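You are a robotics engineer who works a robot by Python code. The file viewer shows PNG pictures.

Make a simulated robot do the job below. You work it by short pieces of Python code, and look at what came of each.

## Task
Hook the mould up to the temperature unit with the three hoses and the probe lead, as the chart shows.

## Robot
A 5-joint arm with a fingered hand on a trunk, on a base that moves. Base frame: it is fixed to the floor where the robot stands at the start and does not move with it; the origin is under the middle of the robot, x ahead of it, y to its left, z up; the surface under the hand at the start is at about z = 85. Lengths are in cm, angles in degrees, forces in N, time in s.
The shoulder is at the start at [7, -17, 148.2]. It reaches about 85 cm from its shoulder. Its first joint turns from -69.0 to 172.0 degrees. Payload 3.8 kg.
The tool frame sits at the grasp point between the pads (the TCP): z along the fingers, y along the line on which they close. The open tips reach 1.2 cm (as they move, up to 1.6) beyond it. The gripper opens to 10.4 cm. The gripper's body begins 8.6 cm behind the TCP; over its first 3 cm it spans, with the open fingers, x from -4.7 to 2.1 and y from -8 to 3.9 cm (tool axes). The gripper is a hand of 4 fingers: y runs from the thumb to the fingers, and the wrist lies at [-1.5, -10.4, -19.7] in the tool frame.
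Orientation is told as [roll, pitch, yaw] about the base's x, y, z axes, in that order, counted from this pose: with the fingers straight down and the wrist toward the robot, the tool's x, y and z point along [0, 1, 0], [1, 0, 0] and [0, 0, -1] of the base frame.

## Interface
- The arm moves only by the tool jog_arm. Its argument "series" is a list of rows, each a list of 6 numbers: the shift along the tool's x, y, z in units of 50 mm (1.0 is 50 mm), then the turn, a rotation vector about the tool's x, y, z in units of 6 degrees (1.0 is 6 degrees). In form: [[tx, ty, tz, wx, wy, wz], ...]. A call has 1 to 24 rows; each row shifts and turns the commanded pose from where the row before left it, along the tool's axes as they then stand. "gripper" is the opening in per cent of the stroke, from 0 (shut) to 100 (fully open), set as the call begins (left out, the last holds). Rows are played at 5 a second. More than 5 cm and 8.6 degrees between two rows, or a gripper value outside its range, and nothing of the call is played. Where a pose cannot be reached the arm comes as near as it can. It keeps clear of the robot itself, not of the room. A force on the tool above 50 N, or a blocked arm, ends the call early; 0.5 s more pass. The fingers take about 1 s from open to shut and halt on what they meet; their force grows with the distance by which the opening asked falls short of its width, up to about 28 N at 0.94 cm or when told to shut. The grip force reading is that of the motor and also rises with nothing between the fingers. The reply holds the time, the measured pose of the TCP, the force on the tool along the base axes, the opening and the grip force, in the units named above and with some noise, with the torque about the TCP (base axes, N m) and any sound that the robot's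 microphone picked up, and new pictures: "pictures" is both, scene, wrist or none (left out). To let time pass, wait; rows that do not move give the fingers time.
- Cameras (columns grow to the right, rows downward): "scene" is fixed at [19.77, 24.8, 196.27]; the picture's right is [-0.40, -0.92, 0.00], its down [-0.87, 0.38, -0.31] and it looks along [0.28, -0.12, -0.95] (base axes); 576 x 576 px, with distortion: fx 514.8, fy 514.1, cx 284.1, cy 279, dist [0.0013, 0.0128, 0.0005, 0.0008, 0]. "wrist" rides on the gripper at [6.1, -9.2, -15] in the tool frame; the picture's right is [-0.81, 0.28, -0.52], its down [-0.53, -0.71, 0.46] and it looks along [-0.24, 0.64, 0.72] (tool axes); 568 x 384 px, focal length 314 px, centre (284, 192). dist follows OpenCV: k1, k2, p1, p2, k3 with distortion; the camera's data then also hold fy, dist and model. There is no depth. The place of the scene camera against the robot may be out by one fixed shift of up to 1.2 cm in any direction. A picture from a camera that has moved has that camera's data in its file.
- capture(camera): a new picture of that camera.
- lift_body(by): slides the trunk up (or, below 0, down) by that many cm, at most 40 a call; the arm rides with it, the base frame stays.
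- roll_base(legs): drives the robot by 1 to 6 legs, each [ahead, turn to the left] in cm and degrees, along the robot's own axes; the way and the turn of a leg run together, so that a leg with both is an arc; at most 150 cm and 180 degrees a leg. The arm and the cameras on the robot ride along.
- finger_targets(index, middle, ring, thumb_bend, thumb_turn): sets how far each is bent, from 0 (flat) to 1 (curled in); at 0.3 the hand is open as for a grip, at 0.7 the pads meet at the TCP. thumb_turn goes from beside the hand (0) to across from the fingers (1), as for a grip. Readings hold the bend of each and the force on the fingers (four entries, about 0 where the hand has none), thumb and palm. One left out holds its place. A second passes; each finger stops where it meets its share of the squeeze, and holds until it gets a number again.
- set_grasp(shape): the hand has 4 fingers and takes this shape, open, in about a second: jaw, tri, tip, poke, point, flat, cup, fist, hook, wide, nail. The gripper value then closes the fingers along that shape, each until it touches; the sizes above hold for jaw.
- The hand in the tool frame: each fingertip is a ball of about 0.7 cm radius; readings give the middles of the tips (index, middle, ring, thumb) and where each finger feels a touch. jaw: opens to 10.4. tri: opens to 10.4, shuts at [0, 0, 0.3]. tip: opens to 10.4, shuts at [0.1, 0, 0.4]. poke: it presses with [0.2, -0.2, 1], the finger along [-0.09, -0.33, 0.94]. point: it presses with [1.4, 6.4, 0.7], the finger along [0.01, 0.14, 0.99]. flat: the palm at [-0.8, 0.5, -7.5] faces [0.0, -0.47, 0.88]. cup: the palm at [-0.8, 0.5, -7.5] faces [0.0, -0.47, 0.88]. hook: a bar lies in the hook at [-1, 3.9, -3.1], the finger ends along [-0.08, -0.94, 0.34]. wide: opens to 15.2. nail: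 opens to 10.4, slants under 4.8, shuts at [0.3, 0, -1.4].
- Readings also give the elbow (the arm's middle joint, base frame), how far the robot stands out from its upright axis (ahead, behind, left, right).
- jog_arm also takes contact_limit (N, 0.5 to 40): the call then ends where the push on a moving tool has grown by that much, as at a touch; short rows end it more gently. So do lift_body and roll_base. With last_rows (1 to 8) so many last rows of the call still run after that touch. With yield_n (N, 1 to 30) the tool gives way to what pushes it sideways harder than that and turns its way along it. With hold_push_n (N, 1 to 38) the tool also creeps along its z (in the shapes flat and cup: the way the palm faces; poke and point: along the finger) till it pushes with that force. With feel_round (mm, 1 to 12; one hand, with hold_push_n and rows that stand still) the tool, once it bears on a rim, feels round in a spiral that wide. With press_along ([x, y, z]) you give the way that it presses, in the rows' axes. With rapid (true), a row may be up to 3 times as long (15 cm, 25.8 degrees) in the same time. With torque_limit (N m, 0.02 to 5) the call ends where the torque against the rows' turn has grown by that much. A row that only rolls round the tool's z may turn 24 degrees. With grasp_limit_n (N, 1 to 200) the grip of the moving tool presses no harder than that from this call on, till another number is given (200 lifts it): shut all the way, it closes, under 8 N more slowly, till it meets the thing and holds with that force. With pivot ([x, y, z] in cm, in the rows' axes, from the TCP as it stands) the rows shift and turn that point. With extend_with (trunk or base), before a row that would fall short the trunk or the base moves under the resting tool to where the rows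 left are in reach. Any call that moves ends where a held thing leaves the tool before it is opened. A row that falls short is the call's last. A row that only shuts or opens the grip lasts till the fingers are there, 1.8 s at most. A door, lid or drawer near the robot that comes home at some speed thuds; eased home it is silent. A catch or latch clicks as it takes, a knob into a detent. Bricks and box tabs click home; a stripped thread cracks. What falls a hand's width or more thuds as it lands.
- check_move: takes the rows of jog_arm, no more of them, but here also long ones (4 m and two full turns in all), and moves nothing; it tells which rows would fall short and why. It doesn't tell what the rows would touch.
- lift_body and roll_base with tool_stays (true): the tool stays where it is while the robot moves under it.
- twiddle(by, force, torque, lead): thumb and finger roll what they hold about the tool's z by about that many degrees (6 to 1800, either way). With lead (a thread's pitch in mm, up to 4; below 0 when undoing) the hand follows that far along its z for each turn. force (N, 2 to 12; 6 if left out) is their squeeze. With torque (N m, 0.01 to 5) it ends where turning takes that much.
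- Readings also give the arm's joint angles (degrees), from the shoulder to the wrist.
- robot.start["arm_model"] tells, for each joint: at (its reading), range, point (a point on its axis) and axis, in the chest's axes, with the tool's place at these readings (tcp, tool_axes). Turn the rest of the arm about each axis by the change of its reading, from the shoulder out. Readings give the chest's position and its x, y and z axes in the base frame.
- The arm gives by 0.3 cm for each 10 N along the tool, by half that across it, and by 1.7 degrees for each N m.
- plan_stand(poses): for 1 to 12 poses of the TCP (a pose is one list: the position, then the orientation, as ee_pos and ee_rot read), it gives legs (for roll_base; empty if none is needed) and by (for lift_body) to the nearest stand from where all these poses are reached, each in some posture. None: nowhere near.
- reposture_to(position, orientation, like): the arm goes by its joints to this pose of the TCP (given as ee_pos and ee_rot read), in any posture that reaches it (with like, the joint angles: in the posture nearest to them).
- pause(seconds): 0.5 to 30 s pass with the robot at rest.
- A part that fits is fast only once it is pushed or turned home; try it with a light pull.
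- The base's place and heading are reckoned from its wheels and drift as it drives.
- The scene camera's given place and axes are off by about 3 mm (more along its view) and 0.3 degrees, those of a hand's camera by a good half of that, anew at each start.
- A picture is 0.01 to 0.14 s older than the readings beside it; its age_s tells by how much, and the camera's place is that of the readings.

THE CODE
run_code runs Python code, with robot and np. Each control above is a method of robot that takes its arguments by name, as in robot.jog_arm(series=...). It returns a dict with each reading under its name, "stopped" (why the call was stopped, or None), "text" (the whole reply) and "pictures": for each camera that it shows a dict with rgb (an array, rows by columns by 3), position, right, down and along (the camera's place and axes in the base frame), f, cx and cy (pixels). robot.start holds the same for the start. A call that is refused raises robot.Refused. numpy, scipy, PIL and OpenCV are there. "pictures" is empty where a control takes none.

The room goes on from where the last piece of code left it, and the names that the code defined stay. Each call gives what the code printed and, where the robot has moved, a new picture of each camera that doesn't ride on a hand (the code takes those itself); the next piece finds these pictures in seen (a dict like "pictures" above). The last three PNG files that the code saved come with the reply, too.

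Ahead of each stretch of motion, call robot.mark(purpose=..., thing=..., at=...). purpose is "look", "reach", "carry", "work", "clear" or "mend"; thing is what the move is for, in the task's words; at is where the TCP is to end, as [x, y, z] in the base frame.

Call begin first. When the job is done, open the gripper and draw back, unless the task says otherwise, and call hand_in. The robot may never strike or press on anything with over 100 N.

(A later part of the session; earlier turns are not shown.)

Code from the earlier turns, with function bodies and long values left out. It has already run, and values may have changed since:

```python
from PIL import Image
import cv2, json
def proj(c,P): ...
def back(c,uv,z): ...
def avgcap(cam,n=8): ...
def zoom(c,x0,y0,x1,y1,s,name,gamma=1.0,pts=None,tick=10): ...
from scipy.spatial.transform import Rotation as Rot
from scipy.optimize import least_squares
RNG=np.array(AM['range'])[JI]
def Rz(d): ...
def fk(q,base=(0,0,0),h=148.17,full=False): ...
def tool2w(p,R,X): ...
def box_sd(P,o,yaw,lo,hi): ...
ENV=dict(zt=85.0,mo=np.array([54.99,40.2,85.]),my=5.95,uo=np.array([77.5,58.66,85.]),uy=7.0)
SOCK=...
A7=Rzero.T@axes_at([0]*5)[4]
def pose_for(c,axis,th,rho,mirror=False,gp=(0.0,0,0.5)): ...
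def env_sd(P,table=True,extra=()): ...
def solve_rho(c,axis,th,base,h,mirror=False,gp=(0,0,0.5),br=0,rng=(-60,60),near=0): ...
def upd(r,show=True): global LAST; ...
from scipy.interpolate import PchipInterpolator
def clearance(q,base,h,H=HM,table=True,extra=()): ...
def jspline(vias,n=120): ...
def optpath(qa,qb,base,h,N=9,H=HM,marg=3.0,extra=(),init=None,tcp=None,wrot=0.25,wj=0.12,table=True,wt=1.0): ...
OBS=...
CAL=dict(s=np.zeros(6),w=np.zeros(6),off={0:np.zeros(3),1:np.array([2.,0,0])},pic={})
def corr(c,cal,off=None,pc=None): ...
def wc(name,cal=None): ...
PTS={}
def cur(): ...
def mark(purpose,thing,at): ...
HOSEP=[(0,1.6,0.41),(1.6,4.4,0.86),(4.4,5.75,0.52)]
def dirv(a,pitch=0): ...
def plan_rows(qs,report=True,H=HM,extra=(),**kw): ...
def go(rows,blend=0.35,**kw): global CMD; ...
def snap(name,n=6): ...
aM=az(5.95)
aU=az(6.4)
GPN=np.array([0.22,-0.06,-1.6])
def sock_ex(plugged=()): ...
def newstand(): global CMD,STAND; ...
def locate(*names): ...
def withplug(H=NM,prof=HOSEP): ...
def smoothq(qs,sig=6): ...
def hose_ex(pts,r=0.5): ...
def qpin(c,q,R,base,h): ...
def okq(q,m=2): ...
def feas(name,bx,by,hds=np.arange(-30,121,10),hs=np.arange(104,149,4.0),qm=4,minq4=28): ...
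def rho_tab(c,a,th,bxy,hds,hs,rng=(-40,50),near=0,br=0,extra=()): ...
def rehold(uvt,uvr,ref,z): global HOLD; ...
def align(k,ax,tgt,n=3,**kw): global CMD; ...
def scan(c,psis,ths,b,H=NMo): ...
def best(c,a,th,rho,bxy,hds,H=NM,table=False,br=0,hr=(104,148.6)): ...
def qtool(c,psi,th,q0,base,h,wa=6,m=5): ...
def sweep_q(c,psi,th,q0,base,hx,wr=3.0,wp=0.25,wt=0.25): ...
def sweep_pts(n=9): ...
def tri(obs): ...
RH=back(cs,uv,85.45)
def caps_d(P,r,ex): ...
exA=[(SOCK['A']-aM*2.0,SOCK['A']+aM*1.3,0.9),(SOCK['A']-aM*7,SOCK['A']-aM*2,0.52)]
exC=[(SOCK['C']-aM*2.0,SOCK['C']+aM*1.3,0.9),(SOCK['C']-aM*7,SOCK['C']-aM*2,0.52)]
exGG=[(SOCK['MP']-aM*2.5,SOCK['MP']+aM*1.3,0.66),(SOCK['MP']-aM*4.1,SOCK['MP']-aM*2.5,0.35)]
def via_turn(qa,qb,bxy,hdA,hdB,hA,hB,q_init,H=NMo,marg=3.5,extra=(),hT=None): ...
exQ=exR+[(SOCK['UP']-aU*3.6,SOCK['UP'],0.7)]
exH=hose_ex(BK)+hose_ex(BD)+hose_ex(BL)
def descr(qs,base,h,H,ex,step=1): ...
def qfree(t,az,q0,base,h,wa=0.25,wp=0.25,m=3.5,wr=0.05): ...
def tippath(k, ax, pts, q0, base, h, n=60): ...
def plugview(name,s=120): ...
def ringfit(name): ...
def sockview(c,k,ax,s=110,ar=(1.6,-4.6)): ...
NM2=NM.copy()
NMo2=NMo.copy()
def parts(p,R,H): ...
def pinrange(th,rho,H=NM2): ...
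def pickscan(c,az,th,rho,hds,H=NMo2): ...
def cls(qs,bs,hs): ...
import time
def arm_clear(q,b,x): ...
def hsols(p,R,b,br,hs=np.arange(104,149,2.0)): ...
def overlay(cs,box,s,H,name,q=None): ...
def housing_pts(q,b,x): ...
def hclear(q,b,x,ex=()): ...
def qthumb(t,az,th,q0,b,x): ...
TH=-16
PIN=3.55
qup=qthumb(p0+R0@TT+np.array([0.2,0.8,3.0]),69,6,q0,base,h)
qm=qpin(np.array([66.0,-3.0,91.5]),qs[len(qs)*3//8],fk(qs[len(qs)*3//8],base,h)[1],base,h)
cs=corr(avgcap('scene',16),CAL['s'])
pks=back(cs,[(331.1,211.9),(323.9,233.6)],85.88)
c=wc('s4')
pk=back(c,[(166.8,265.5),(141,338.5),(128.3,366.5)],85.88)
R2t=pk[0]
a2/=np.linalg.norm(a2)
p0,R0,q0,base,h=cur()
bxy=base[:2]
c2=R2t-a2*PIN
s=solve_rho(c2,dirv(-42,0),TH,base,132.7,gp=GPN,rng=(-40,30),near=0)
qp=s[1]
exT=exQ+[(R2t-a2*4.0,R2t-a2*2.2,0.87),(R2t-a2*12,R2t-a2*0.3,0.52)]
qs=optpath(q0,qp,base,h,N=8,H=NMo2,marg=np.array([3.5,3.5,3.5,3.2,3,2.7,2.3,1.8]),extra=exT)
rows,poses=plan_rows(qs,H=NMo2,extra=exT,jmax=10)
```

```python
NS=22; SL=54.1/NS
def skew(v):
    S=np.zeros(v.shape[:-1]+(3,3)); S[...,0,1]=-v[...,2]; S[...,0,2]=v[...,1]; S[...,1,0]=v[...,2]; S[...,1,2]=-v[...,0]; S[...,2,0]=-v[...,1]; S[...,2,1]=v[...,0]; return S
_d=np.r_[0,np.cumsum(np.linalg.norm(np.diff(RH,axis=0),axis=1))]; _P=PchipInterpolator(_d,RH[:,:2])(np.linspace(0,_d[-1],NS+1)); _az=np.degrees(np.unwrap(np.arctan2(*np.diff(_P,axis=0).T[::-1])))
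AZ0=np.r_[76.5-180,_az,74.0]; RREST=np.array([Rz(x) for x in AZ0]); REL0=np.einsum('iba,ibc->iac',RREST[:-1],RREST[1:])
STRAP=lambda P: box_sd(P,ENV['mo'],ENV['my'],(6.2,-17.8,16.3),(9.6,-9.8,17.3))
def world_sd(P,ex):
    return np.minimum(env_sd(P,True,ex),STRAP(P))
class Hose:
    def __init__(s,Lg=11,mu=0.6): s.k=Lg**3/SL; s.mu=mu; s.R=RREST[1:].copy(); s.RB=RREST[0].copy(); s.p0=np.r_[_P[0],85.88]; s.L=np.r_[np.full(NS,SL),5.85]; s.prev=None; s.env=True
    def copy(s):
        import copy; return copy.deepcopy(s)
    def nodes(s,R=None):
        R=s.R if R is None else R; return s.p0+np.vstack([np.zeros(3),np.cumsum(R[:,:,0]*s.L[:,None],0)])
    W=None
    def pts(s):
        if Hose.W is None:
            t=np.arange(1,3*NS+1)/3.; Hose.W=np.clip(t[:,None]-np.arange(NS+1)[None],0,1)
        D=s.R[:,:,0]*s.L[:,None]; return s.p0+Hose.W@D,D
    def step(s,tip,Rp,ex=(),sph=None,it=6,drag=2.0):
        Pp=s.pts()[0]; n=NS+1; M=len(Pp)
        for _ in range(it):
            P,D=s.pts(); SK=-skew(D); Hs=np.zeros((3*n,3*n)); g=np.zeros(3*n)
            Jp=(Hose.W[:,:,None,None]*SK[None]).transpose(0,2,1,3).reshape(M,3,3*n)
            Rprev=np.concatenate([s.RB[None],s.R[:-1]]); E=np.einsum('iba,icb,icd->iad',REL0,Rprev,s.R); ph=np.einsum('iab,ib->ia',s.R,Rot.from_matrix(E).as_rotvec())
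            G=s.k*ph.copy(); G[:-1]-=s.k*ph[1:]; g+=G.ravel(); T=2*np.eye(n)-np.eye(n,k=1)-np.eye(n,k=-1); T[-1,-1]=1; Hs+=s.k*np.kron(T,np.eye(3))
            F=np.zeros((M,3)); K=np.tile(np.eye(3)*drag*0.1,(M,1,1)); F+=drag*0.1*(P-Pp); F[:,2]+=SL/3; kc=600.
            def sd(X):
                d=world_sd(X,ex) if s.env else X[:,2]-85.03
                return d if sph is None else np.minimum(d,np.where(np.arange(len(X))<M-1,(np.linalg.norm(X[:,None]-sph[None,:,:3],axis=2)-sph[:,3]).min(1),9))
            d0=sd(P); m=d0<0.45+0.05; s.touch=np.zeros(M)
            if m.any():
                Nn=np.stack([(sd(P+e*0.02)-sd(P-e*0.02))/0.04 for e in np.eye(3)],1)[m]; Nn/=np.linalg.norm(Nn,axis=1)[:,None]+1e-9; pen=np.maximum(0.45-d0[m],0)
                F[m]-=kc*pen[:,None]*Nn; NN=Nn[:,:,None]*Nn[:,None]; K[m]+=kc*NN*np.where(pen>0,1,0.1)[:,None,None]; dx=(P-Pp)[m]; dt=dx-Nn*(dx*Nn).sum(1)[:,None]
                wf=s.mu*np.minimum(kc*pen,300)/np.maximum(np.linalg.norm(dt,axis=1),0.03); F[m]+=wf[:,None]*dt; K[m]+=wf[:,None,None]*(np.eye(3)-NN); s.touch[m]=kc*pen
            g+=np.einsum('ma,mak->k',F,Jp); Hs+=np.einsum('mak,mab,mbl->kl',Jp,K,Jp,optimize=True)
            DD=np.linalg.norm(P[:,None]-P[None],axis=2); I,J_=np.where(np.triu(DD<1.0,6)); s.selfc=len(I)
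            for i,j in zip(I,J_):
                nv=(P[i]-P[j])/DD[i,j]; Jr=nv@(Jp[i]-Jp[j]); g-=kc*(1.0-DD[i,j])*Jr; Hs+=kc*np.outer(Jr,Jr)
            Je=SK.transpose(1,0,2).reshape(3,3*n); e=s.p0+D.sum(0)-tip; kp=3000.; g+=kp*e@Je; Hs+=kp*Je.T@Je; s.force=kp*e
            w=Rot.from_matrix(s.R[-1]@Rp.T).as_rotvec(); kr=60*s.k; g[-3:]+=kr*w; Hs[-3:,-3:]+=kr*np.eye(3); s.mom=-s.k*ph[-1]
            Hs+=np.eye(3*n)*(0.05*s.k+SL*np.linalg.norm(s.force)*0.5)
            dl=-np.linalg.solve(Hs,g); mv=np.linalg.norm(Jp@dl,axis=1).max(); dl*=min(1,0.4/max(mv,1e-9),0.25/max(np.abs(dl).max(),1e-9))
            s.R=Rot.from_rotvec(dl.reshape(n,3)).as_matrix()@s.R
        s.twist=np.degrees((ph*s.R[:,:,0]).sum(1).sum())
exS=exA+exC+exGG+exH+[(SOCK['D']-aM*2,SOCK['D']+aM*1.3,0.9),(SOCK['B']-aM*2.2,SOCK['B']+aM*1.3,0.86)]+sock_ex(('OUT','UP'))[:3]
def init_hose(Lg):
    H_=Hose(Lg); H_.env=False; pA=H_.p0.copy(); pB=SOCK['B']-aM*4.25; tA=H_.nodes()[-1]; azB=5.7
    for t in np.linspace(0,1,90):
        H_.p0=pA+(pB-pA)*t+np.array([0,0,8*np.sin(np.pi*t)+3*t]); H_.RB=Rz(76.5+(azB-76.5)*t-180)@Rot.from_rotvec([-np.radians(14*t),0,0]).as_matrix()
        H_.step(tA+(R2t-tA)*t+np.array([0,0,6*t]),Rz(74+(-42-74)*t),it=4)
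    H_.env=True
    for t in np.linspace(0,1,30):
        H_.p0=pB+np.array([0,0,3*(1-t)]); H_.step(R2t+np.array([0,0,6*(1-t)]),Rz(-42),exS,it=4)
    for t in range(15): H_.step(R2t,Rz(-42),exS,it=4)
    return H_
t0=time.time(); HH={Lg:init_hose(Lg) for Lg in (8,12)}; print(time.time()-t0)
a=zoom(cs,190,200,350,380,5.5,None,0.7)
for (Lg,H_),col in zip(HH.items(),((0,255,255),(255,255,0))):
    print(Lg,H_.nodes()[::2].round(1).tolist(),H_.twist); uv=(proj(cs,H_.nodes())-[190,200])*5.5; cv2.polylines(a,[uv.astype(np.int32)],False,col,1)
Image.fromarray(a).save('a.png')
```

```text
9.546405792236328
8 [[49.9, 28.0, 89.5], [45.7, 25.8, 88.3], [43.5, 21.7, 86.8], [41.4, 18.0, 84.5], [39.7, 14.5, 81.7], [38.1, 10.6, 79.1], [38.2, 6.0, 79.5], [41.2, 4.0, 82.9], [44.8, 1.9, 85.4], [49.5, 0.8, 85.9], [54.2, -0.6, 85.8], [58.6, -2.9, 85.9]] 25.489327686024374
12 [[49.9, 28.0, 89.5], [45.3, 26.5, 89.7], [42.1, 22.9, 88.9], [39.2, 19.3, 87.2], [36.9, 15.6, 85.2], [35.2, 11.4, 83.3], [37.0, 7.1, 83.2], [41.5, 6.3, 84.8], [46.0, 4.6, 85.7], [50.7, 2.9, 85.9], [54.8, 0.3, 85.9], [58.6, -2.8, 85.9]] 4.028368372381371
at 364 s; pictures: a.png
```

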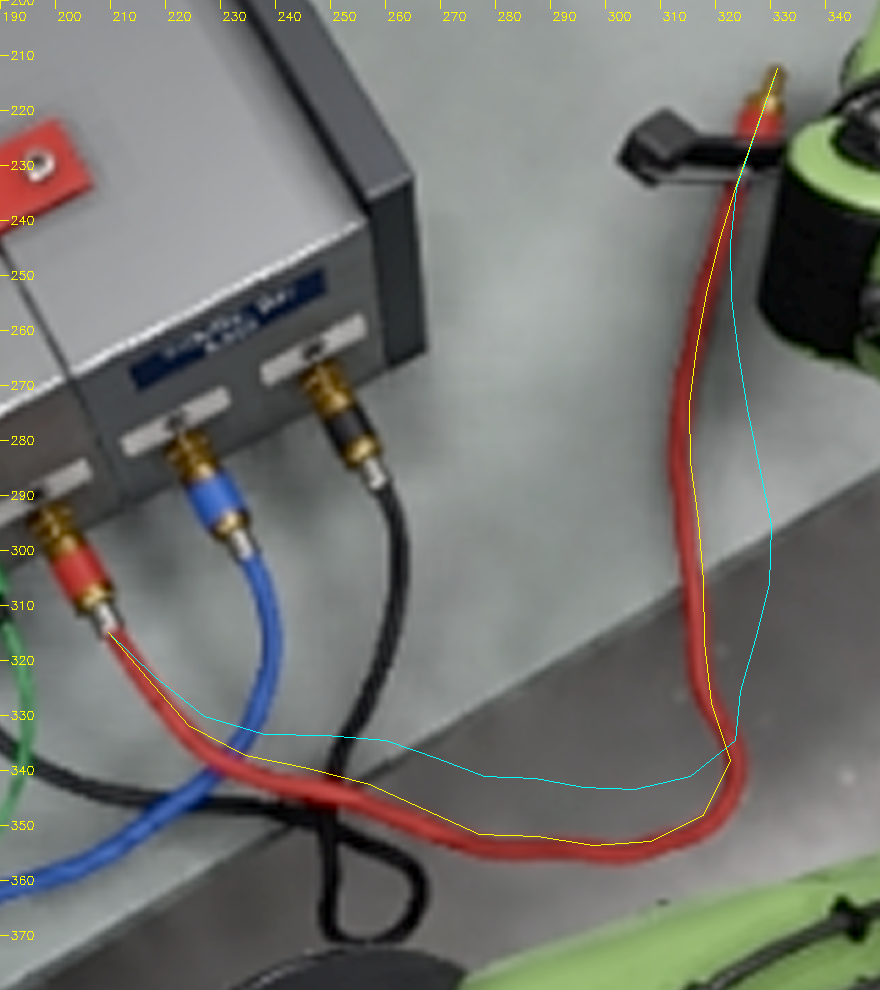

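```python
H13=init_hose(13)
HOLDsim=dict(ax=np.array([np.cos(np.radians(TH)),0,np.sin(np.radians(TH))])); HOLDsim['tip']=np.array([0.22,0,-1.7])+HOLDsim['ax']*PIN
HOLD=HOLDsim; HP=withplug(NM2,HOSEP); BF=SOCK['B']-aM*4.25
def arm_sph(q,b,x):
    p,R,J=fk(q,b,x,True); P=np.c_[tool2w(p,R,NM2[:,:3]),NM2[:,3]]; t=np.linspace(0,1,9)[:,None]
    return np.vstack([P,np.c_[J[2]+(J[3]-J[2])*t,4.6-0.8*t],np.c_[J[1]+(J[2]-J[1])*t,np.full(9,5.5)]])
def plugpose(q,b,x,Rrel):
    p,R=fk(q,b,x); return p+R@HOLD['tip'],R@Rrel
def spinpath(qa,qb,base,h,N=14,dmax=38,amax=40,zmin=104,init=None):
    Hs=HP[::3]; Q=np.linspace(qa,qb,N+2)[1:-1] if init is None else jspline(init,N+2)[1:-1]
    lo=np.tile(RNG[:,0]+4,N); hi=np.tile(RNG[:,1]-4,N)
    def res(x):
        QQ=np.vstack([qa,x.reshape(N,5),qb]); F=[fk(q,base,h,True) for q in QQ]; P=np.array([f[0] for f in F]); Rm=np.array([f[1] for f in F])
        out=[np.diff(P,axis=0).ravel()*0.7,np.diff(QQ,axis=0).ravel()*0.15,np.diff(QQ,2,axis=0).ravel()*0.2,np.diff(P,2,axis=0).ravel()]
        fe=(P+Rm@(HOLD['tip']-HOLD['ax']*5.85))[1:-1]; d=np.linalg.norm(fe-BF,axis=1); out.append(np.maximum(d-dmax,0)*2)
        u=(Rm@A7)[1:-1]; hd=(BF-fe)/d[:,None]*0.6+np.array([0,0,-0.4]); hd/=np.linalg.norm(hd,axis=1)[:,None]; ang=np.degrees(np.arccos(np.clip((u*hd).sum(1),-1,1)))
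        wq=np.clip(np.minimum(np.arange(1,N+1),np.arange(N,0,-1))/4.,0,1); out.append(np.maximum(ang-amax,0)*0.25*wq); out.append(np.maximum(zmin-fe[:,2],0)*wq*0.7)
        pts=np.vstack([tool2w(f[0],f[1],Hs[:,:3]) for f in F[1:-1]]); out.append(4*np.maximum(4-(env_sd(pts,True,exS[:6]).reshape(N,-1)-Hs[:,3]),0).min(1)+4*np.maximum(4-(env_sd(pts).reshape(N,-1)-Hs[:,3]).min(1),0))
        ap=np.vstack([[f[2][2],(f[2][2]+f[2][3])/2,f[2][3]] for f in F[1:-1]]); out.append(4*np.maximum(9-env_sd(ap),0))
        return np.concatenate(out)
    s=least_squares(res,np.clip(Q.ravel(),lo+0.1,hi-0.1),bounds=(lo,hi),max_nfev=40)
    return jspline(np.vstack([qa,s.x.reshape(N,5),qb]))
b42=(bxy[0],bxy[1],42.0); p,R=pose_for(SOCK['IN']+aU*-3.7,aU,TH,-76,False,GPN); (hI,qI),=[s for s in hsols(p,R,b42,1) if okq(s[1],1)]; print(hI,qI)
t0=time.time(); qsp=spinpath(qp,qI,base,148.5,init=[qp,(0,60,95,-95,60),(-35,100,120,-30,-20),(-52,118,100,25,-80),qI]); print(time.time()-t0)
for x in qsp[::8].tolist()+[qsp[-1]]:
    p,R=fk(np.array(x),base,148.5); fe=p+R@(HOLD['tip']-HOLD['ax']*5.85); print(np.round(x),fe.round(0),'d %.0f'%np.linalg.norm(fe-BF),'ax',(R@HOLD['ax']).round(2),'u',(R@A7).round(2),np.round(clearance(np.array(x),base,148.5,HP),1))
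```

```text
121.42965562001082 [ -58.04  113.18   75.01   57.02 -124.32]
18.866626024246216
[  36.   35.   36. -107.  108.] [ 59.  -3. 102.] d 34 ax [ 0.74 -0.67 -0.  ] u [-0.57 -0.3  -0.77] [13.  16.2]
[  27.   34.   53. -111.   91.] [ 58.  -1. 102.] d 33 ax [ 0.92 -0.37 -0.09] u [-0.48 -0.4  -0.78] [10.1 14.9]
[  18.   34.   70. -111.   75.] [ 58.   0. 103.] d 32 ax [ 0.99  0.01 -0.13] u [-0.33 -0.5  -0.8 ] [ 7.2 14.4]
[   9.   34.   88. -111.   59.] [ 56.   2. 104.] d 30 ax [ 0.9   0.4  -0.16] u [-0.15 -0.56 -0.82] [ 4.5 15.1]
[  -1.   35.  105. -107.   43.] [ 54.   5. 106.] d 29 ax [ 0.65  0.74 -0.18] u [ 0.07 -0.57 -0.82] [ 3.3 16.9]
[-12.  36. 120. -98.  28.] [ 53.   7. 107.] d 27 ax [ 0.26  0.94 -0.2 ] u [ 0.32 -0.49 -0.81] [ 3.6 19.7]
[-24.  39. 130. -84.  14.] [ 51.   9. 108.] d 26 ax [-0.18  0.95 -0.26] u [ 0.52 -0.34 -0.78] [ 4.2 22.4]
[-35.  45. 133. -67.  -0.] [ 51.  11. 108.] d 25 ax [-0.57  0.75 -0.35] u [ 0.64 -0.16 -0.75] [ 5.9 24.2]
[-44.  54. 133. -49. -14.] [ 51.  13. 108.] d 24 ax [-0.82  0.38 -0.43] u [ 0.68  0.04 -0.73] [ 7.3 24.9]
[-49.  64. 129. -32. -29.] [ 51.  14. 108.] d 23 ax [-0.86 -0.08 -0.5 ] u [ 0.65  0.23 -0.72] [ 6.7 24.4]
[-52.  73. 122. -16. -44.] [ 53.  15. 108.] d 23 ax [-0.7  -0.48 -0.53] u [ 0.58  0.39 -0.71] [ 5.6 22.9]
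[-54.  81. 114.   1. -60.] [ 54.  15. 108.] d 24 ax [-0.38 -0.76 -0.53] u [ 0.5   0.52 -0.69] [ 4.1 21.6]
[-54.  89. 105.  17. -76.] [ 56.  14. 110.] d 26 ax [ 0.01 -0.88 -0.47] u [ 0.39  0.62 -0.68] [ 4.  21.7]
[-55.  97.  95.  32. -93.] [ 57.  12. 112.] d 29 ax [ 0.4  -0.85 -0.34] u [ 0.27  0.67 -0.69] [ 5.4 23.7]
[ -56.  106.   85.   46. -109.] [ 59.  10. 115.] d 33 ax [ 0.73 -0.67 -0.16] u [ 0.15  0.67 -0.73] [ 9.4 27.3]
[ -58.  113.   75.   57. -124.] [ 61.   8. 118.] d 37 ax [ 0.91 -0.41 -0.  ] u [ 0.04  0.64 -0.77] [13.3 31.5]
at 364 s; pictures: none, as the robot has not moved
```

```python
def simulate(H_,frames,Rrel,it=5,log=10):
    out=[]
    for i,(q,b,x) in enumerate(frames):
        tip,Rp=plugpose(q,b,x,Rrel); sph=arm_sph(q,b,x); H_.step(tip,Rp,exS,sph,it=it)
        R=fk(q,b,x)[1]; P=H_.pts()[0]; dh=(np.linalg.norm(P[:-4,None]-sph[None,:,:3],axis=2)-sph[:,3]).min()-0.45
        fe=H_.nodes()[-2]; pin=tip-Rp[:,0]*PIN; Mp=R.T@(H_.mom+np.cross(tip-pin,-H_.force)*0+np.cross(fe-pin,H_.force))
        out.append(dict(n=H_.nodes().copy(),F=H_.force.copy(),M=Mp,dh=dh,sc=H_.selfc,tw=H_.twist,sph=sph,q=q))
        if i%log==0 or i==len(frames)-1: print(i,np.round(q),'hd%.0f h%.0f'%(b[2],x),'F %.2f N'%(np.linalg.norm(H_.force)*0.007),'M(tool) mNm',(Mp*0.07).round(0),'hand %.1f'%dh,'self',H_.selfc,'twist %.0f'%H_.twist)
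    return out
def drawsim(outs,name,s=5.2):
    tiles=[]
    for o in outs:
        im=np.full((int(62*s)+int(56*s),int(66*s),3),255,np.uint8)
        top=lambda P:np.c_[(P[:,0]-25)*s,(50-P[:,1])*s]; side=lambda P:np.c_[(P[:,0]-25)*s,62*s+(131-P[:,2])*s]
        mo=ENV['mo']; Rm=Rz(ENV['my'])
        for lo,hi in (((0,-1.8,0),(16.95,0,18.1)),((0,-27.7,0),(16.95,-25.9,18.1)),((0,-25.9,0),(15,-1.8,16.3))):
            C=np.array([[lo[0],lo[1],hi[2]],[hi[0],lo[1],hi[2]],[hi[0],hi[1],hi[2]],[lo[0],hi[1],hi[2]]])@Rm.T+mo; cv2.polylines(im,[top(C).astype(np.int32)],True,(120,120,120),1)
        C=np.array([[0,-9,0],[15,-9,0],[15,-9,16.3],[0,-9,16.3]])@Rm.T+mo; cv2.polylines(im,[side(C).astype(np.int32)],True,(120,120,120),1)
        cv2.polylines(im,[side(np.array([[41,0,85],[90,0,85.]])).astype(np.int32)],False,(120,120,120),1)
        for f in (top,side):
            for X in o['sph'][:71]: u=f(X[None,:3])[0]; cv2.circle(im,(int(u[0]),int(u[1])),int(X[3]*s),(150,220,150),1)
            for k in SOCK: u=f(SOCK[k][None])[0]; cv2.circle(im,(int(u[0]),int(u[1])),3,(0,0,0),-1)
            U=f(o['n']); 
            for j in range(len(U)-1): g=int(np.clip((o['n'][j,2]-80)*6,0,220)); cv2.line(im,tuple(U[j].astype(int)),tuple(U[j+1].astype(int)),(255,g,0) if j<NS else (0,0,255),3)
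        cv2.line(im,(0,int(62*s)),(im.shape[1],int(62*s)),(0,0,0),1); cv2.line(im,(0,0),(0,im.shape[0]),(0,0,0),1); tiles.append(im)
    n=4; tiles+=[np.full_like(tiles[0],255)]*(-len(tiles)%n)
    Image.fromarray(np.vstack([np.hstack(tiles[i:i+n]) for i in range(0,len(tiles),n)])).save(name)
Rrel=fk(qp,base,132.7)[1].T@Rz(-42)
fr1=[(qp,base,x) for x in np.linspace(132.7,148.5,25)]+[(x,base,148.5) for x in jspline(qsp[::4].tolist()+[qsp[-1]],130)]
t0=time.time(); Hs1=H13.copy(); o1=simulate(Hs1,fr1,Rrel); print(time.time()-t0)
drawsim([o1[i] for i in (24,50,70,90,105,120,137,154)],'a.png')
```

```text
0 [  36.   35.   36. -107.  108.] hd11 h133 F 0.19 N M(tool) mNm [ 1.  1. -1.] hand 3.2 self 0 twist 2
10 [  36.   35.   36. -107.  108.] hd11 h139 F 0.31 N M(tool) mNm [ 3. 16. -3.] hand 3.6 self 0 twist -11
20 [  36.   35.   36. -107.  108.] hd11 h146 F 0.34 N M(tool) mNm [ 4. 22. -2.] hand 3.8 self 0 twist 1
30 [  31.   35.   45. -109.   98.] hd11 h148 F 0.33 N M(tool) mNm [ 4. 25.  1.] hand 3.9 self 0 twist 17
40 [  21.   34.   66. -111.   79.] hd11 h148 F 0.33 N M(tool) mNm [ 4. 29.  7.] hand 4.0 self 0 twist 32
50 [  10.   34.   86. -111.   61.] hd11 h148 F 0.34 N M(tool) mNm [ 5. 34. 11.] hand 4.1 self 0 twist 50
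60 [  -1.   35.  106. -107.   43.] hd11 h148 F 0.35 N M(tool) mNm [ 4. 38. 13.] hand 4.0 self 0 twist 71
70 [-14.  37. 122. -96.  25.] hd11 h148 F 0.36 N M(tool) mNm [ 2. 42. 13.] hand 3.9 self 0 twist 92
80 [-28.  41. 131. -78.   9.] hd11 h148 F 0.37 N M(tool) mNm [-1. 45. 10.] hand 3.9 self 0 twist 111
90 [-39.  49. 133. -58.  -7.] hd11 h148 F 0.38 N M(tool) mNm [-4. 46.  5.] hand 3.9 self 0 twist 127
100 [-48.  60. 130. -38. -24.] hd11 h148 F 0.39 N M(tool) mNm [-7. 46. -2.] hand 3.9 self 0 twist 141
110 [-52.  71. 123. -19. -41.] hd11 h148 F 0.75 N M(tool) mNm [-2. 47. 12.] hand 3.4 self 0 twist 133
120 [-54.  81. 114.   0. -59.] hd11 h148 F 1.23 N M(tool) mNm [-6. 60.  9.] hand 2.8 self 0 twist 149
130 [-54.  90. 104.  19. -78.] hd11 h148 F 0.91 N M(tool) mNm [-33.  48. -37.] hand 3.0 self 0 twist 234
140 [-55.  99.  92.  36. -97.] hd11 h148 F 0.47 N M(tool) mNm [-26.  20. -33.] hand 3.2 self 0 twist 210
150 [ -57.  109.   80.   51. -116.] hd11 h148 F 0.58 N M(tool) mNm [-22.  19. -31.] hand 3.3 self 1 twist 174
154 [ -58.  113.   75.   57. -124.] hd11 h148 F 0.73 N M(tool) mNm [-22.  23. -30.] hand 3.4 self 2 twist 186
14.497994899749756
at 364 s; pictures: a.png
```

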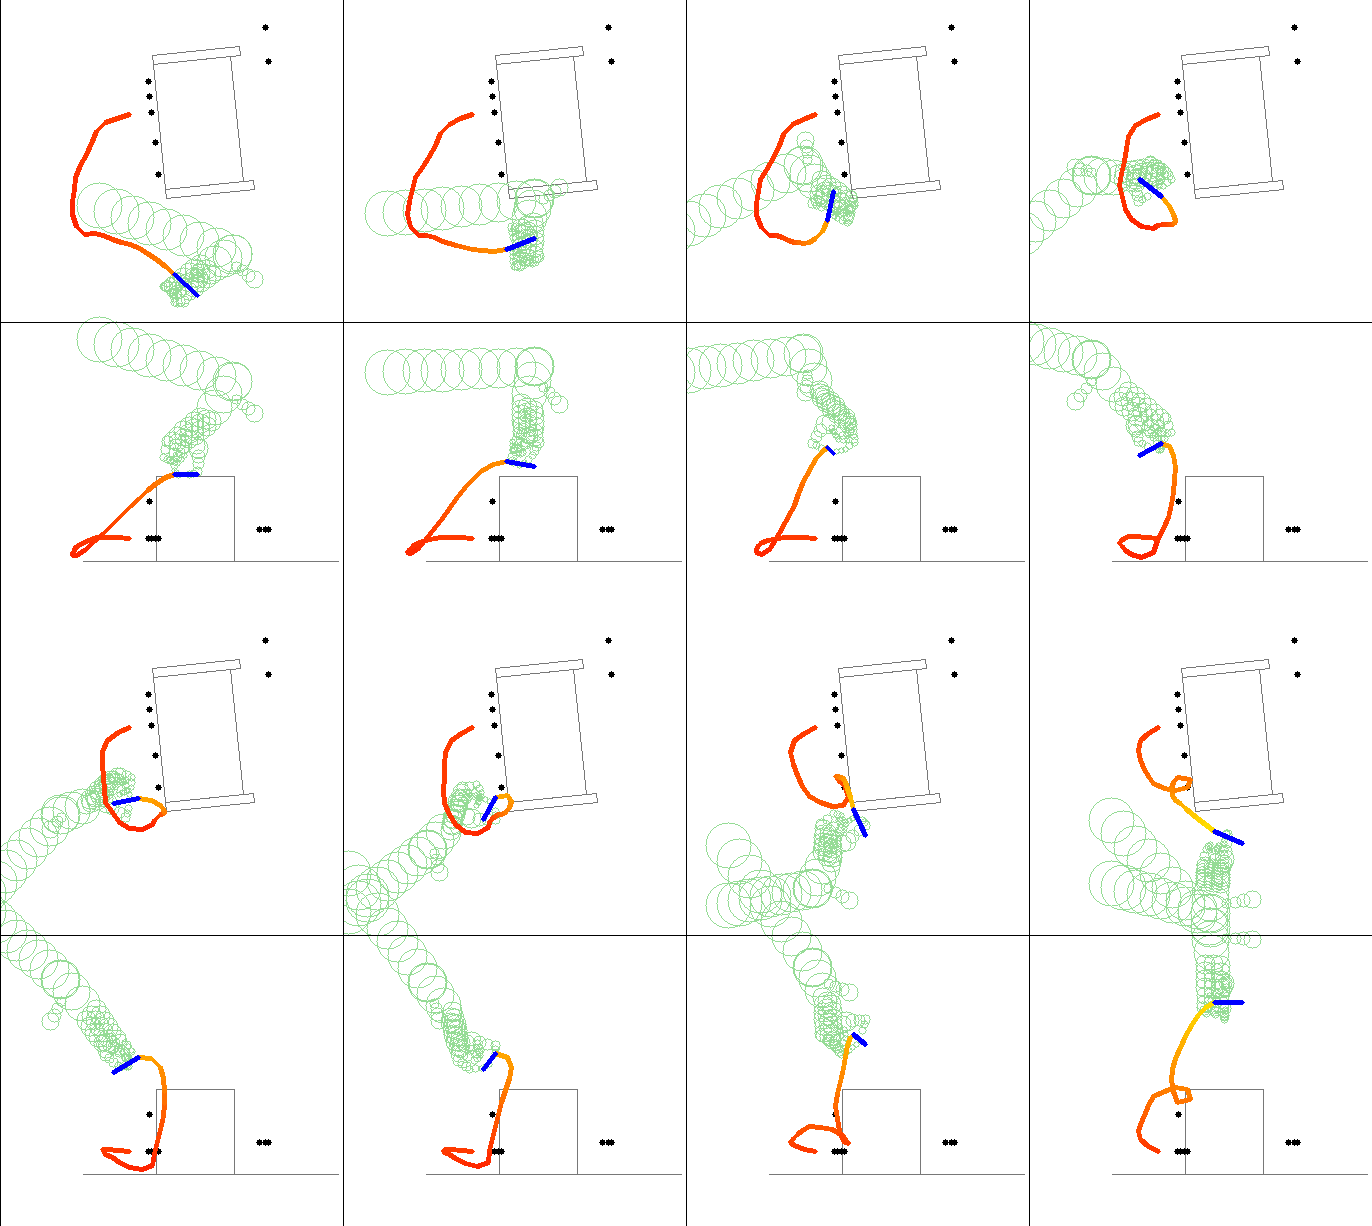

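```python
fr2=[(qI,(bxy[0],bxy[1],x),148.5) for x in np.linspace(base[2],42,60)]+[(qI,b42,x) for x in np.linspace(148.5,hI,70)]
t0=time.time(); Hs2=Hs1.copy(); o2=simulate(Hs2,fr2,Rrel,it=6); print(time.time()-t0)
drawsim([o2[i] for i in (15,35,59,75,90,105,118,129)],'a.png')
```

```text
0 [ -58.  113.   75.   57. -124.] hd11 h148 F 0.67 N M(tool) mNm [-21.  22. -29.] hand 3.4 self 2 twist 185
10 [ -58.  113.   75.   57. -124.] hd17 h148 F 0.55 N M(tool) mNm [-22.  12. -26.] hand 3.2 self 2 twist 198
20 [ -58.  113.   75.   57. -124.] hd22 h148 F 0.57 N M(tool) mNm [-24.   9. -26.] hand 3.1 self 3 twist 213
30 [ -58.  113.   75.   57. -124.] hd27 h148 F 0.82 N M(tool) mNm [-28.   6. -32.] hand 2.9 self 1 twist 233
40 [ -58.  113.   75.   57. -124.] hd32 h148 F 1.03 N M(tool) mNm [-31.   3. -37.] hand 2.9 self 3 twist 252
50 [ -58.  113.   75.   57. -124.] hd37 h148 F 0.88 N M(tool) mNm [-30.   4. -31.] hand 2.9 self 2 twist 274
60 [ -58.  113.   75.   57. -124.] hd42 h148 F 0.65 N M(tool) mNm [-27.   2. -24.] hand 2.9 self 3 twist 280
70 [ -58.  113.   75.   57. -124.] hd42 h145 F 0.23 N M(tool) mNm [-22.   3.  -3.] hand 3.2 self 4 twist 285
80 [ -58.  113.   75.   57. -124.] hd42 h141 F 0.13 N M(tool) mNm [-20.   6.   9.] hand 3.4 self 3 twist 284
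90 [ -58.  113.   75.   57. -124.] hd42 h137 F 0.18 N M(tool) mNm [-20.  10.  17.] hand 3.6 self 2 twist 290
100 [ -58.  113.   75.   57. -124.] hd42 h133 F 0.21 N M(tool) mNm [-21.   6.  21.] hand 3.6 self 4 twist 302
110 [ -58.  113.   75.   57. -124.] hd42 h129 F 5.05 N M(tool) mNm [ 18. -37. 151.] hand 3.4 self 4 twist 301
120 [ -58.  113.   75.   57. -124.] hd42 h125 F 6.14 N M(tool) mNm [ 33. -67. 201.] hand 1.9 self 3 twist 309
129 [ -58.  113.   75.   57. -124.] hd42 h121 F 4.08 N M(tool) mNm [ 21. -63. 154.] hand 1.8 self 2 twist 319
15.823950052261353
at 364 s; pictures: a.png
```

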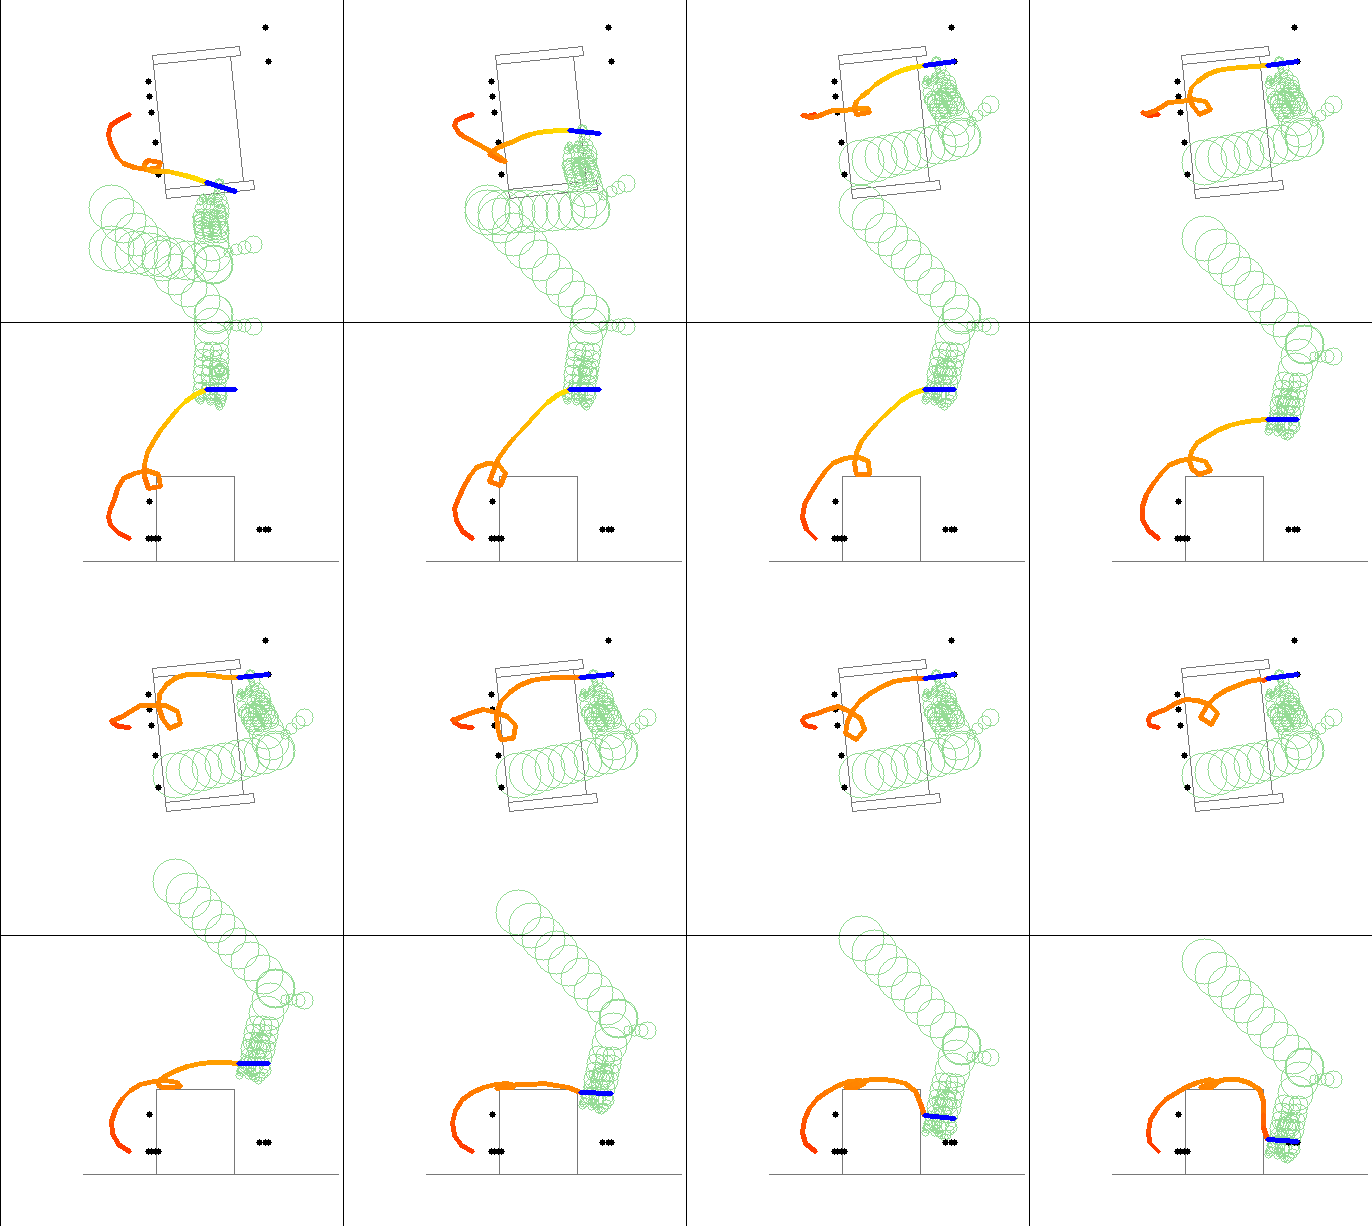

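```python
Hs3=Hs1.copy(); _=simulate(Hs3,fr2[:60],Rrel,it=6,log=100); Hs3b=Hs3.copy()
tip0,Rp0=plugpose(qI,b42,148.5,Rrel); dirp=(tip0-Rp0[:,0]*5.85-BF); dirp/=np.linalg.norm(dirp); o3=[]
def freestep(H_,tip,Rp,it=6):
    H_.step(tip,Rp,exS,None,it=it); return dict(n=H_.nodes().copy(),F=H_.force.copy(),sc=H_.selfc,tw=H_.twist,sph=np.zeros((0,4)),M=H_.mom*0.07)
ts=np.r_[np.linspace(0,13,50),np.linspace(13,0,40)]
for i,t in enumerate(ts):
    o=freestep(Hs3,tip0+dirp*t,Rp0); o3.append(o)
    if i%4==0: print(i,'t %.1f'%t,'dist %.1f'%np.linalg.norm(o['n'][-2]-BF),'F %.2f'%(np.linalg.norm(o['F'])*0.007),'self',o['sc'],'tw %.0f'%o['tw'])
drawsim([o3[i] for i in (0,20,30,40,49,62,75,89)],'a.png')
```

```text
0 [ -58.  113.   75.   57. -124.] hd11 h148 F 0.67 N M(tool) mNm [-21.  22. -29.] hand 3.4 self 2 twist 185
59 [ -58.  113.   75.   57. -124.] hd42 h148 F 0.67 N M(tool) mNm [-27.   2. -25.] hand 2.9 self 3 twist 280
0 t 0.0 dist 36.6 F 0.65 self 3 tw 280
4 t 1.1 dist 37.7 F 0.77 self 3 tw 285
8 t 2.1 dist 38.7 F 0.90 self 2 tw 290
12 t 3.2 dist 39.7 F 1.01 self 2 tw 297
16 t 4.2 dist 40.8 F 1.15 self 2 tw 301
20 t 5.3 dist 41.8 F 1.35 self 3 tw 304
24 t 6.4 dist 42.9 F 1.60 self 1 tw 312
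28 t 7.4 dist 43.9 F 1.87 self 1 tw 317
32 t 8.5 dist 44.9 F 2.01 self 0 tw 371
36 t 9.6 dist 46.1 F 1.10 self 0 tw 517
40 t 10.6 dist 47.1 F 1.17 self 0 tw 536
44 t 11.7 dist 48.2 F 1.31 self 0 tw 551
48 t 12.7 dist 49.2 F 1.52 self 0 tw 567
52 t 12.3 dist 48.8 F 1.38 self 0 tw 562
56 t 11.0 dist 47.5 F 1.17 self 0 tw 542
60 t 9.7 dist 46.2 F 1.04 self 0 tw 523
64 t 8.3 dist 44.9 F 0.93 self 0 tw 502
68 t 7.0 dist 43.6 F 0.86 self 0 tw 481
72 t 5.7 dist 42.2 F 0.80 self 0 tw 457
76 t 4.3 dist 40.9 F 0.77 self 0 tw 429
80 t 3.0 dist 39.6 F 0.74 self 0 tw 387
84 t 1.7 dist 38.3 F 0.62 self 3 tw 290
88 t 0.3 dist 37.0 F 0.41 self 1 tw 290
at 364 s; pictures: a.png
```

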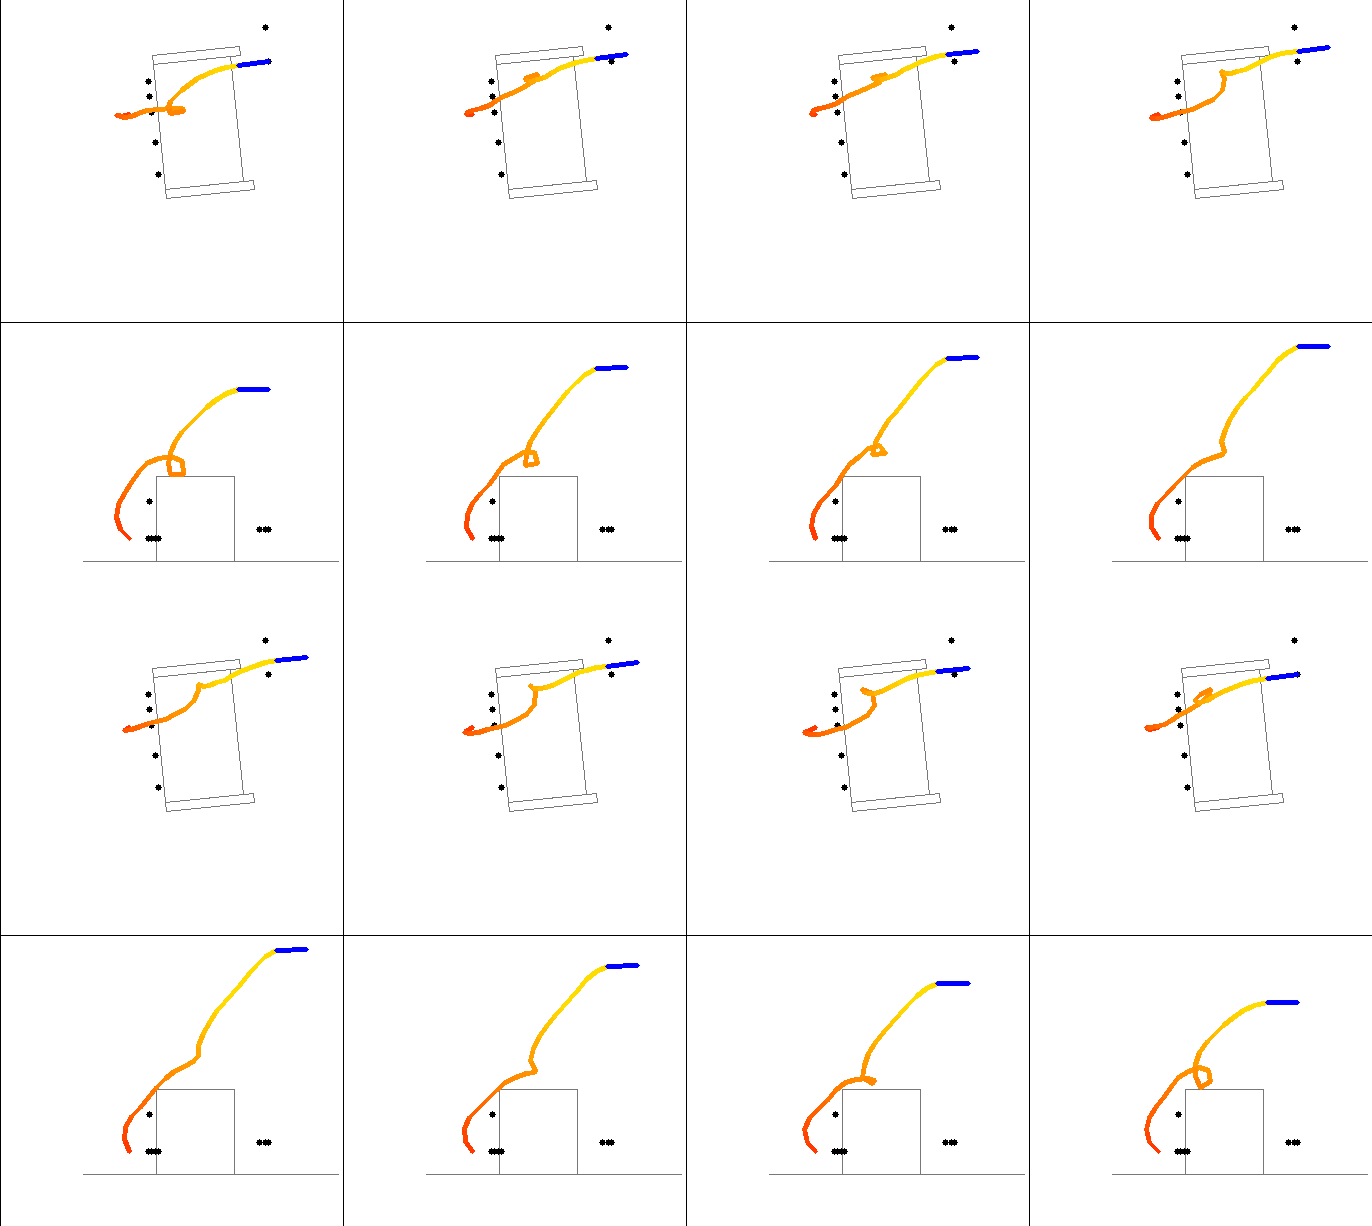

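```python
print('moment at B (mNm)',H13.k*0.07*(H13.R[0]@Rot.from_matrix(REL0[0].T@H13.RB.T@H13.R[0]).as_rotvec()))
print('final F',o2[-1]['F']*0.007)
TH=-14; PIN=3.5; c2=R2t-a2*PIN; c2[2]=85.95
HOLDsim=dict(ax=np.array([np.cos(np.radians(TH)),0,np.sin(np.radians(TH))])); HOLDsim['tip']=np.array([0.22,0,-1.7])+HOLDsim['ax']*PIN; HOLD=HOLDsim; HP=withplug(NM2,HOSEP)
s=solve_rho(c2,dirv(-42,0),TH,base,132.7,gp=GPN,rng=(-40,30),near=0); qp=s[1]; print(s[0],qp)
def spinpath(qa,qb,base,h,N=12,dmax=38,amax=38,zmin=103,init=None,nf=25):
    Hs=HP[::3]; Q=jspline(init,N+2)[1:-1]; lo=np.tile(RNG[:,0]+4,N); hi=np.tile(RNG[:,1]-4,N)
    def res(x):
        QQ=np.vstack([qa,x.reshape(N,5),qb]); F=[fk(q,base,h,True) for q in QQ]; P=np.array([f[0] for f in F]); Rm=np.array([f[1] for f in F])
        out=[np.diff(P,axis=0).ravel()*0.6,np.diff(QQ,axis=0).ravel()*0.15,np.diff(QQ,2,axis=0).ravel()*0.2,np.diff(P,2,axis=0).ravel()]
        ax=(Rm@HOLD['ax'])[1:-1]; fe=(P+Rm@HOLD['tip'])[1:-1]-ax*5.85; d=np.linalg.norm(fe-BF,axis=1); out.append(np.maximum(d-dmax,0)*2)
        wq=np.clip(np.minimum(np.arange(1,N+1),np.arange(N,0,-1))/4.,0,1)
        out.append(np.maximum(-ax[:,2]-0.1,0)*14); out.append(np.maximum(zmin-fe[:,2],0)*wq*0.7)
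        ang=np.degrees(np.arccos(np.clip(-(Rm@A7)[1:-1,2],-1,1))); out.append(np.maximum(ang-amax,0)*0.2*wq)
        hp=fe-ax*[4.5,4.5,0]; hp[:,2]=np.minimum(hp[:,2]-6,98); out.append(np.maximum(4.5-env_sd(hp,False),0)*2.0*wq)
        pts=np.vstack([tool2w(f[0],f[1],Hs[:,:3]) for f in F[1:-1]]); out.append(4*np.maximum(4-(env_sd(pts).reshape(N,-1)-Hs[:,3]).min(1),0))
        ap=np.vstack([[f[2][2],(f[2][2]+f[2][3])/2,f[2][3]] for f in F[1:-1]]); out.append(4*np.maximum(9-env_sd(ap),0))
        return np.concatenate(out)
    s=least_squares(res,np.clip(Q.ravel(),lo+0.1,hi-0.1),bounds=(lo,hi),max_nfev=nf)
    return jspline(np.vstack([qa,s.x.reshape(N,5),qb]))
p,R=pose_for(SOCK['IN']+aU*-3.0,aU,-16,-76,False,GPN); (hI,qI),=[s for s in hsols(p,R,b42,1) if okq(s[1],1)]; print(hI,qI)
qsp=spinpath(qp,qI,base,148.5,init=np.vstack([qp,qsp[10:-10:10],qI]))
for x in qsp[::10].tolist()+[qsp[-1]]:
    p,R=fk(np.array(x),base,148.5); fe=p+R@(HOLD['tip']-HOLD['ax']*5.85); print(np.round(x),fe.round(0),'d %.0f'%np.linalg.norm(fe-BF),'ax',(R@HOLD['ax']).round(2),'u',(R@A7).round(2),np.round(clearance(np.array(x),base,148.5,HP),1))
Rrel=fk(qp,base,132.7)[1].T@Rz(-42)
fr1=[(qp,base,x) for x in np.linspace(132.7,148.5,25)]+[(x,base,148.5) for x in jspline(qsp[::4].tolist()+[qsp[-1]],130)]
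Hs1=H13.copy(); o1=simulate(Hs1,fr1,Rrel); drawsim([o1[i] for i in (24,50,70,90,105,120,137,154)],'a.png')
```

```text
moment at B (mNm) [-1.23  1.61 14.93]
final F [0.75 0.12 4.01]
0.7631800675986576 [  33.91   35.08   39.17 -107.82  109.84]
120.5661718148837 [ -57.47  113.74   73.65   58.62 -123.56]
[  34.   35.   39. -108.  110.] [ 59.  -3. 102.] d 34 ax [ 0.74 -0.67 -0.  ] u [-0.55 -0.33 -0.77] [13.  15.8]
[  19.   37.   62. -101.   98.] [ 59.  -5. 101.] d 36 ax [ 0.95 -0.31  0.09] u [-0.3  -0.53 -0.79] [12.4 14.1]
[  3.  41.  80. -88.  86.] [ 58.  -6. 101.] d 37 ax [0.97 0.17 0.15] u [ 0.04 -0.65 -0.76] [10.8 12.7]
[-13.  48.  93. -69.  76.] [ 58.  -7. 102.] d 38 ax [0.75 0.65 0.12] u [ 0.38 -0.61 -0.69] [ 8.8 13.1]
[-28.  58.  99. -48.  65.] [ 58.  -6. 103.] d 38 ax [ 0.31  0.95 -0.02] u [ 0.63 -0.42 -0.66] [10.3 16.6]
[-40.  71. 100. -27.  52.] [ 58.  -5. 104.] d 37 ax [-0.26  0.95 -0.18] u [ 0.71 -0.14 -0.69] [11.2 20.3]
[-50.  86.  98.  -9.  35.] [ 59.  -3. 106.] d 36 ax [-0.76  0.59 -0.29] u [ 0.63  0.11 -0.77] [ 8.9 22.6]
[-58.  99.  95.   3.  11.] [ 61.  -1. 107.] d 35 ax [-0.95 -0.03 -0.31] u [ 0.47  0.24 -0.85] [ 7.7 23.3]
[-61. 106.  91.  12. -16.] [ 62.   1. 107.] d 35 ax [-0.75 -0.59 -0.29] u [ 0.36  0.3  -0.88] [ 8.1 23.8]
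[-62. 109.  87.  21. -45.] [ 63.   3. 109.] d 35 ax [-0.31 -0.91 -0.26] u [ 0.29  0.36 -0.89] [ 8.7 25.1]
[-62. 110.  82.  32. -73.] [ 63.   4. 111.] d 35 ax [ 0.2  -0.96 -0.2 ] u [ 0.23  0.43 -0.87] [10.3 27.2]
[ -60.  111.   77.   46. -100.] [ 63.   6. 115.] d 36 ax [ 0.65 -0.75 -0.13] u [ 0.16  0.54 -0.83] [12.4 29.9]
[ -57.  114.   74.   59. -124.] [ 61.   8. 119.] d 38 ax [ 0.93 -0.38 -0.01] u [ 0.04  0.64 -0.77] [14.2 32.4]
0 [  34.   35.   39. -108.  110.] hd11 h133 F 0.18 N M(tool) mNm [ 1.  1. -1.] hand 3.2 self 0 twist 2
10 [  34.   35.   39. -108.  110.] hd11 h139 F 0.31 N M(tool) mNm [ 3. 16. -3.] hand 3.5 self 0 twist -11
20 [  34.   35.   39. -108.  110.] hd11 h146 F 0.34 N M(tool) mNm [ 4. 22. -2.] hand 3.7 self 0 twist 1
30 [  27.   36.   50. -106.  104.] hd11 h148 F 0.34 N M(tool) mNm [ 4. 21.  3.] hand 3.7 self 0 twist 14
40 [ 13.  38.  70. -97.  93.] hd11 h148 F 0.36 N M(tool) mNm [ 7. 20. 15.] hand 3.8 self 0 twist 22
50 [ -2.  42.  85. -83.  83.] hd11 h148 F 0.40 N M(tool) mNm [ 9. 21. 29.] hand 4.0 self 0 twist 33
60 [-17.  50.  95. -64.  73.] hd11 h148 F 0.45 N M(tool) mNm [11. 25. 39.] hand 3.6 self 0 twist 48
70 [-30.  60.  99. -44.  63.] hd11 h148 F 0.51 N M(tool) mNm [11. 33. 44.] hand 3.2 self 0 twist 70
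80 [-41.  72. 100. -25.  51.] hd11 h148 F 0.57 N M(tool) mNm [ 6. 48. 36.] hand 3.1 self 0 twist 109
90 [-50.  86.  98.  -9.  35.] hd11 h148 F 0.56 N M(tool) mNm [-8. 59.  4.] hand 3.6 self 0 twist 178
100 [-57.  98.  95.   2.  14.] hd11 h148 F 0.50 N M(tool) mNm [-19.  45. -26.] hand 3.4 self 0 twist 226
110 [-61. 105.  92.  11. -12.] hd11 h148 F 0.44 N M(tool) mNm [-22.  31. -32.] hand 3.4 self 0 twist 243
120 [-62. 108.  88.  19. -38.] hd11 h148 F 0.50 N M(tool) mNm [-25.  29. -33.] hand 3.3 self 0 twist 259
130 [-62. 110.  83.  28. -64.] hd11 h148 F 0.56 N M(tool) mNm [-27.  30. -32.] hand 3.4 self 0 twist 279
140 [-61. 111.  79.  40. -89.] hd11 h148 F 0.63 N M(tool) mNm [-29.  32. -32.] hand 3.4 self 0 twist 304
150 [ -58.  112.   75.   53. -114.] hd11 h148 F 0.78 N M(tool) mNm [-33.  32. -37.] hand 3.3 self 0 twist 345
154 [ -57.  114.   74.   59. -124.] hd11 h148 F 0.86 N M(tool) mNm [-35.  31. -40.] hand 3.3 self 0 twist 368
at 364 s; pictures: a.png
```

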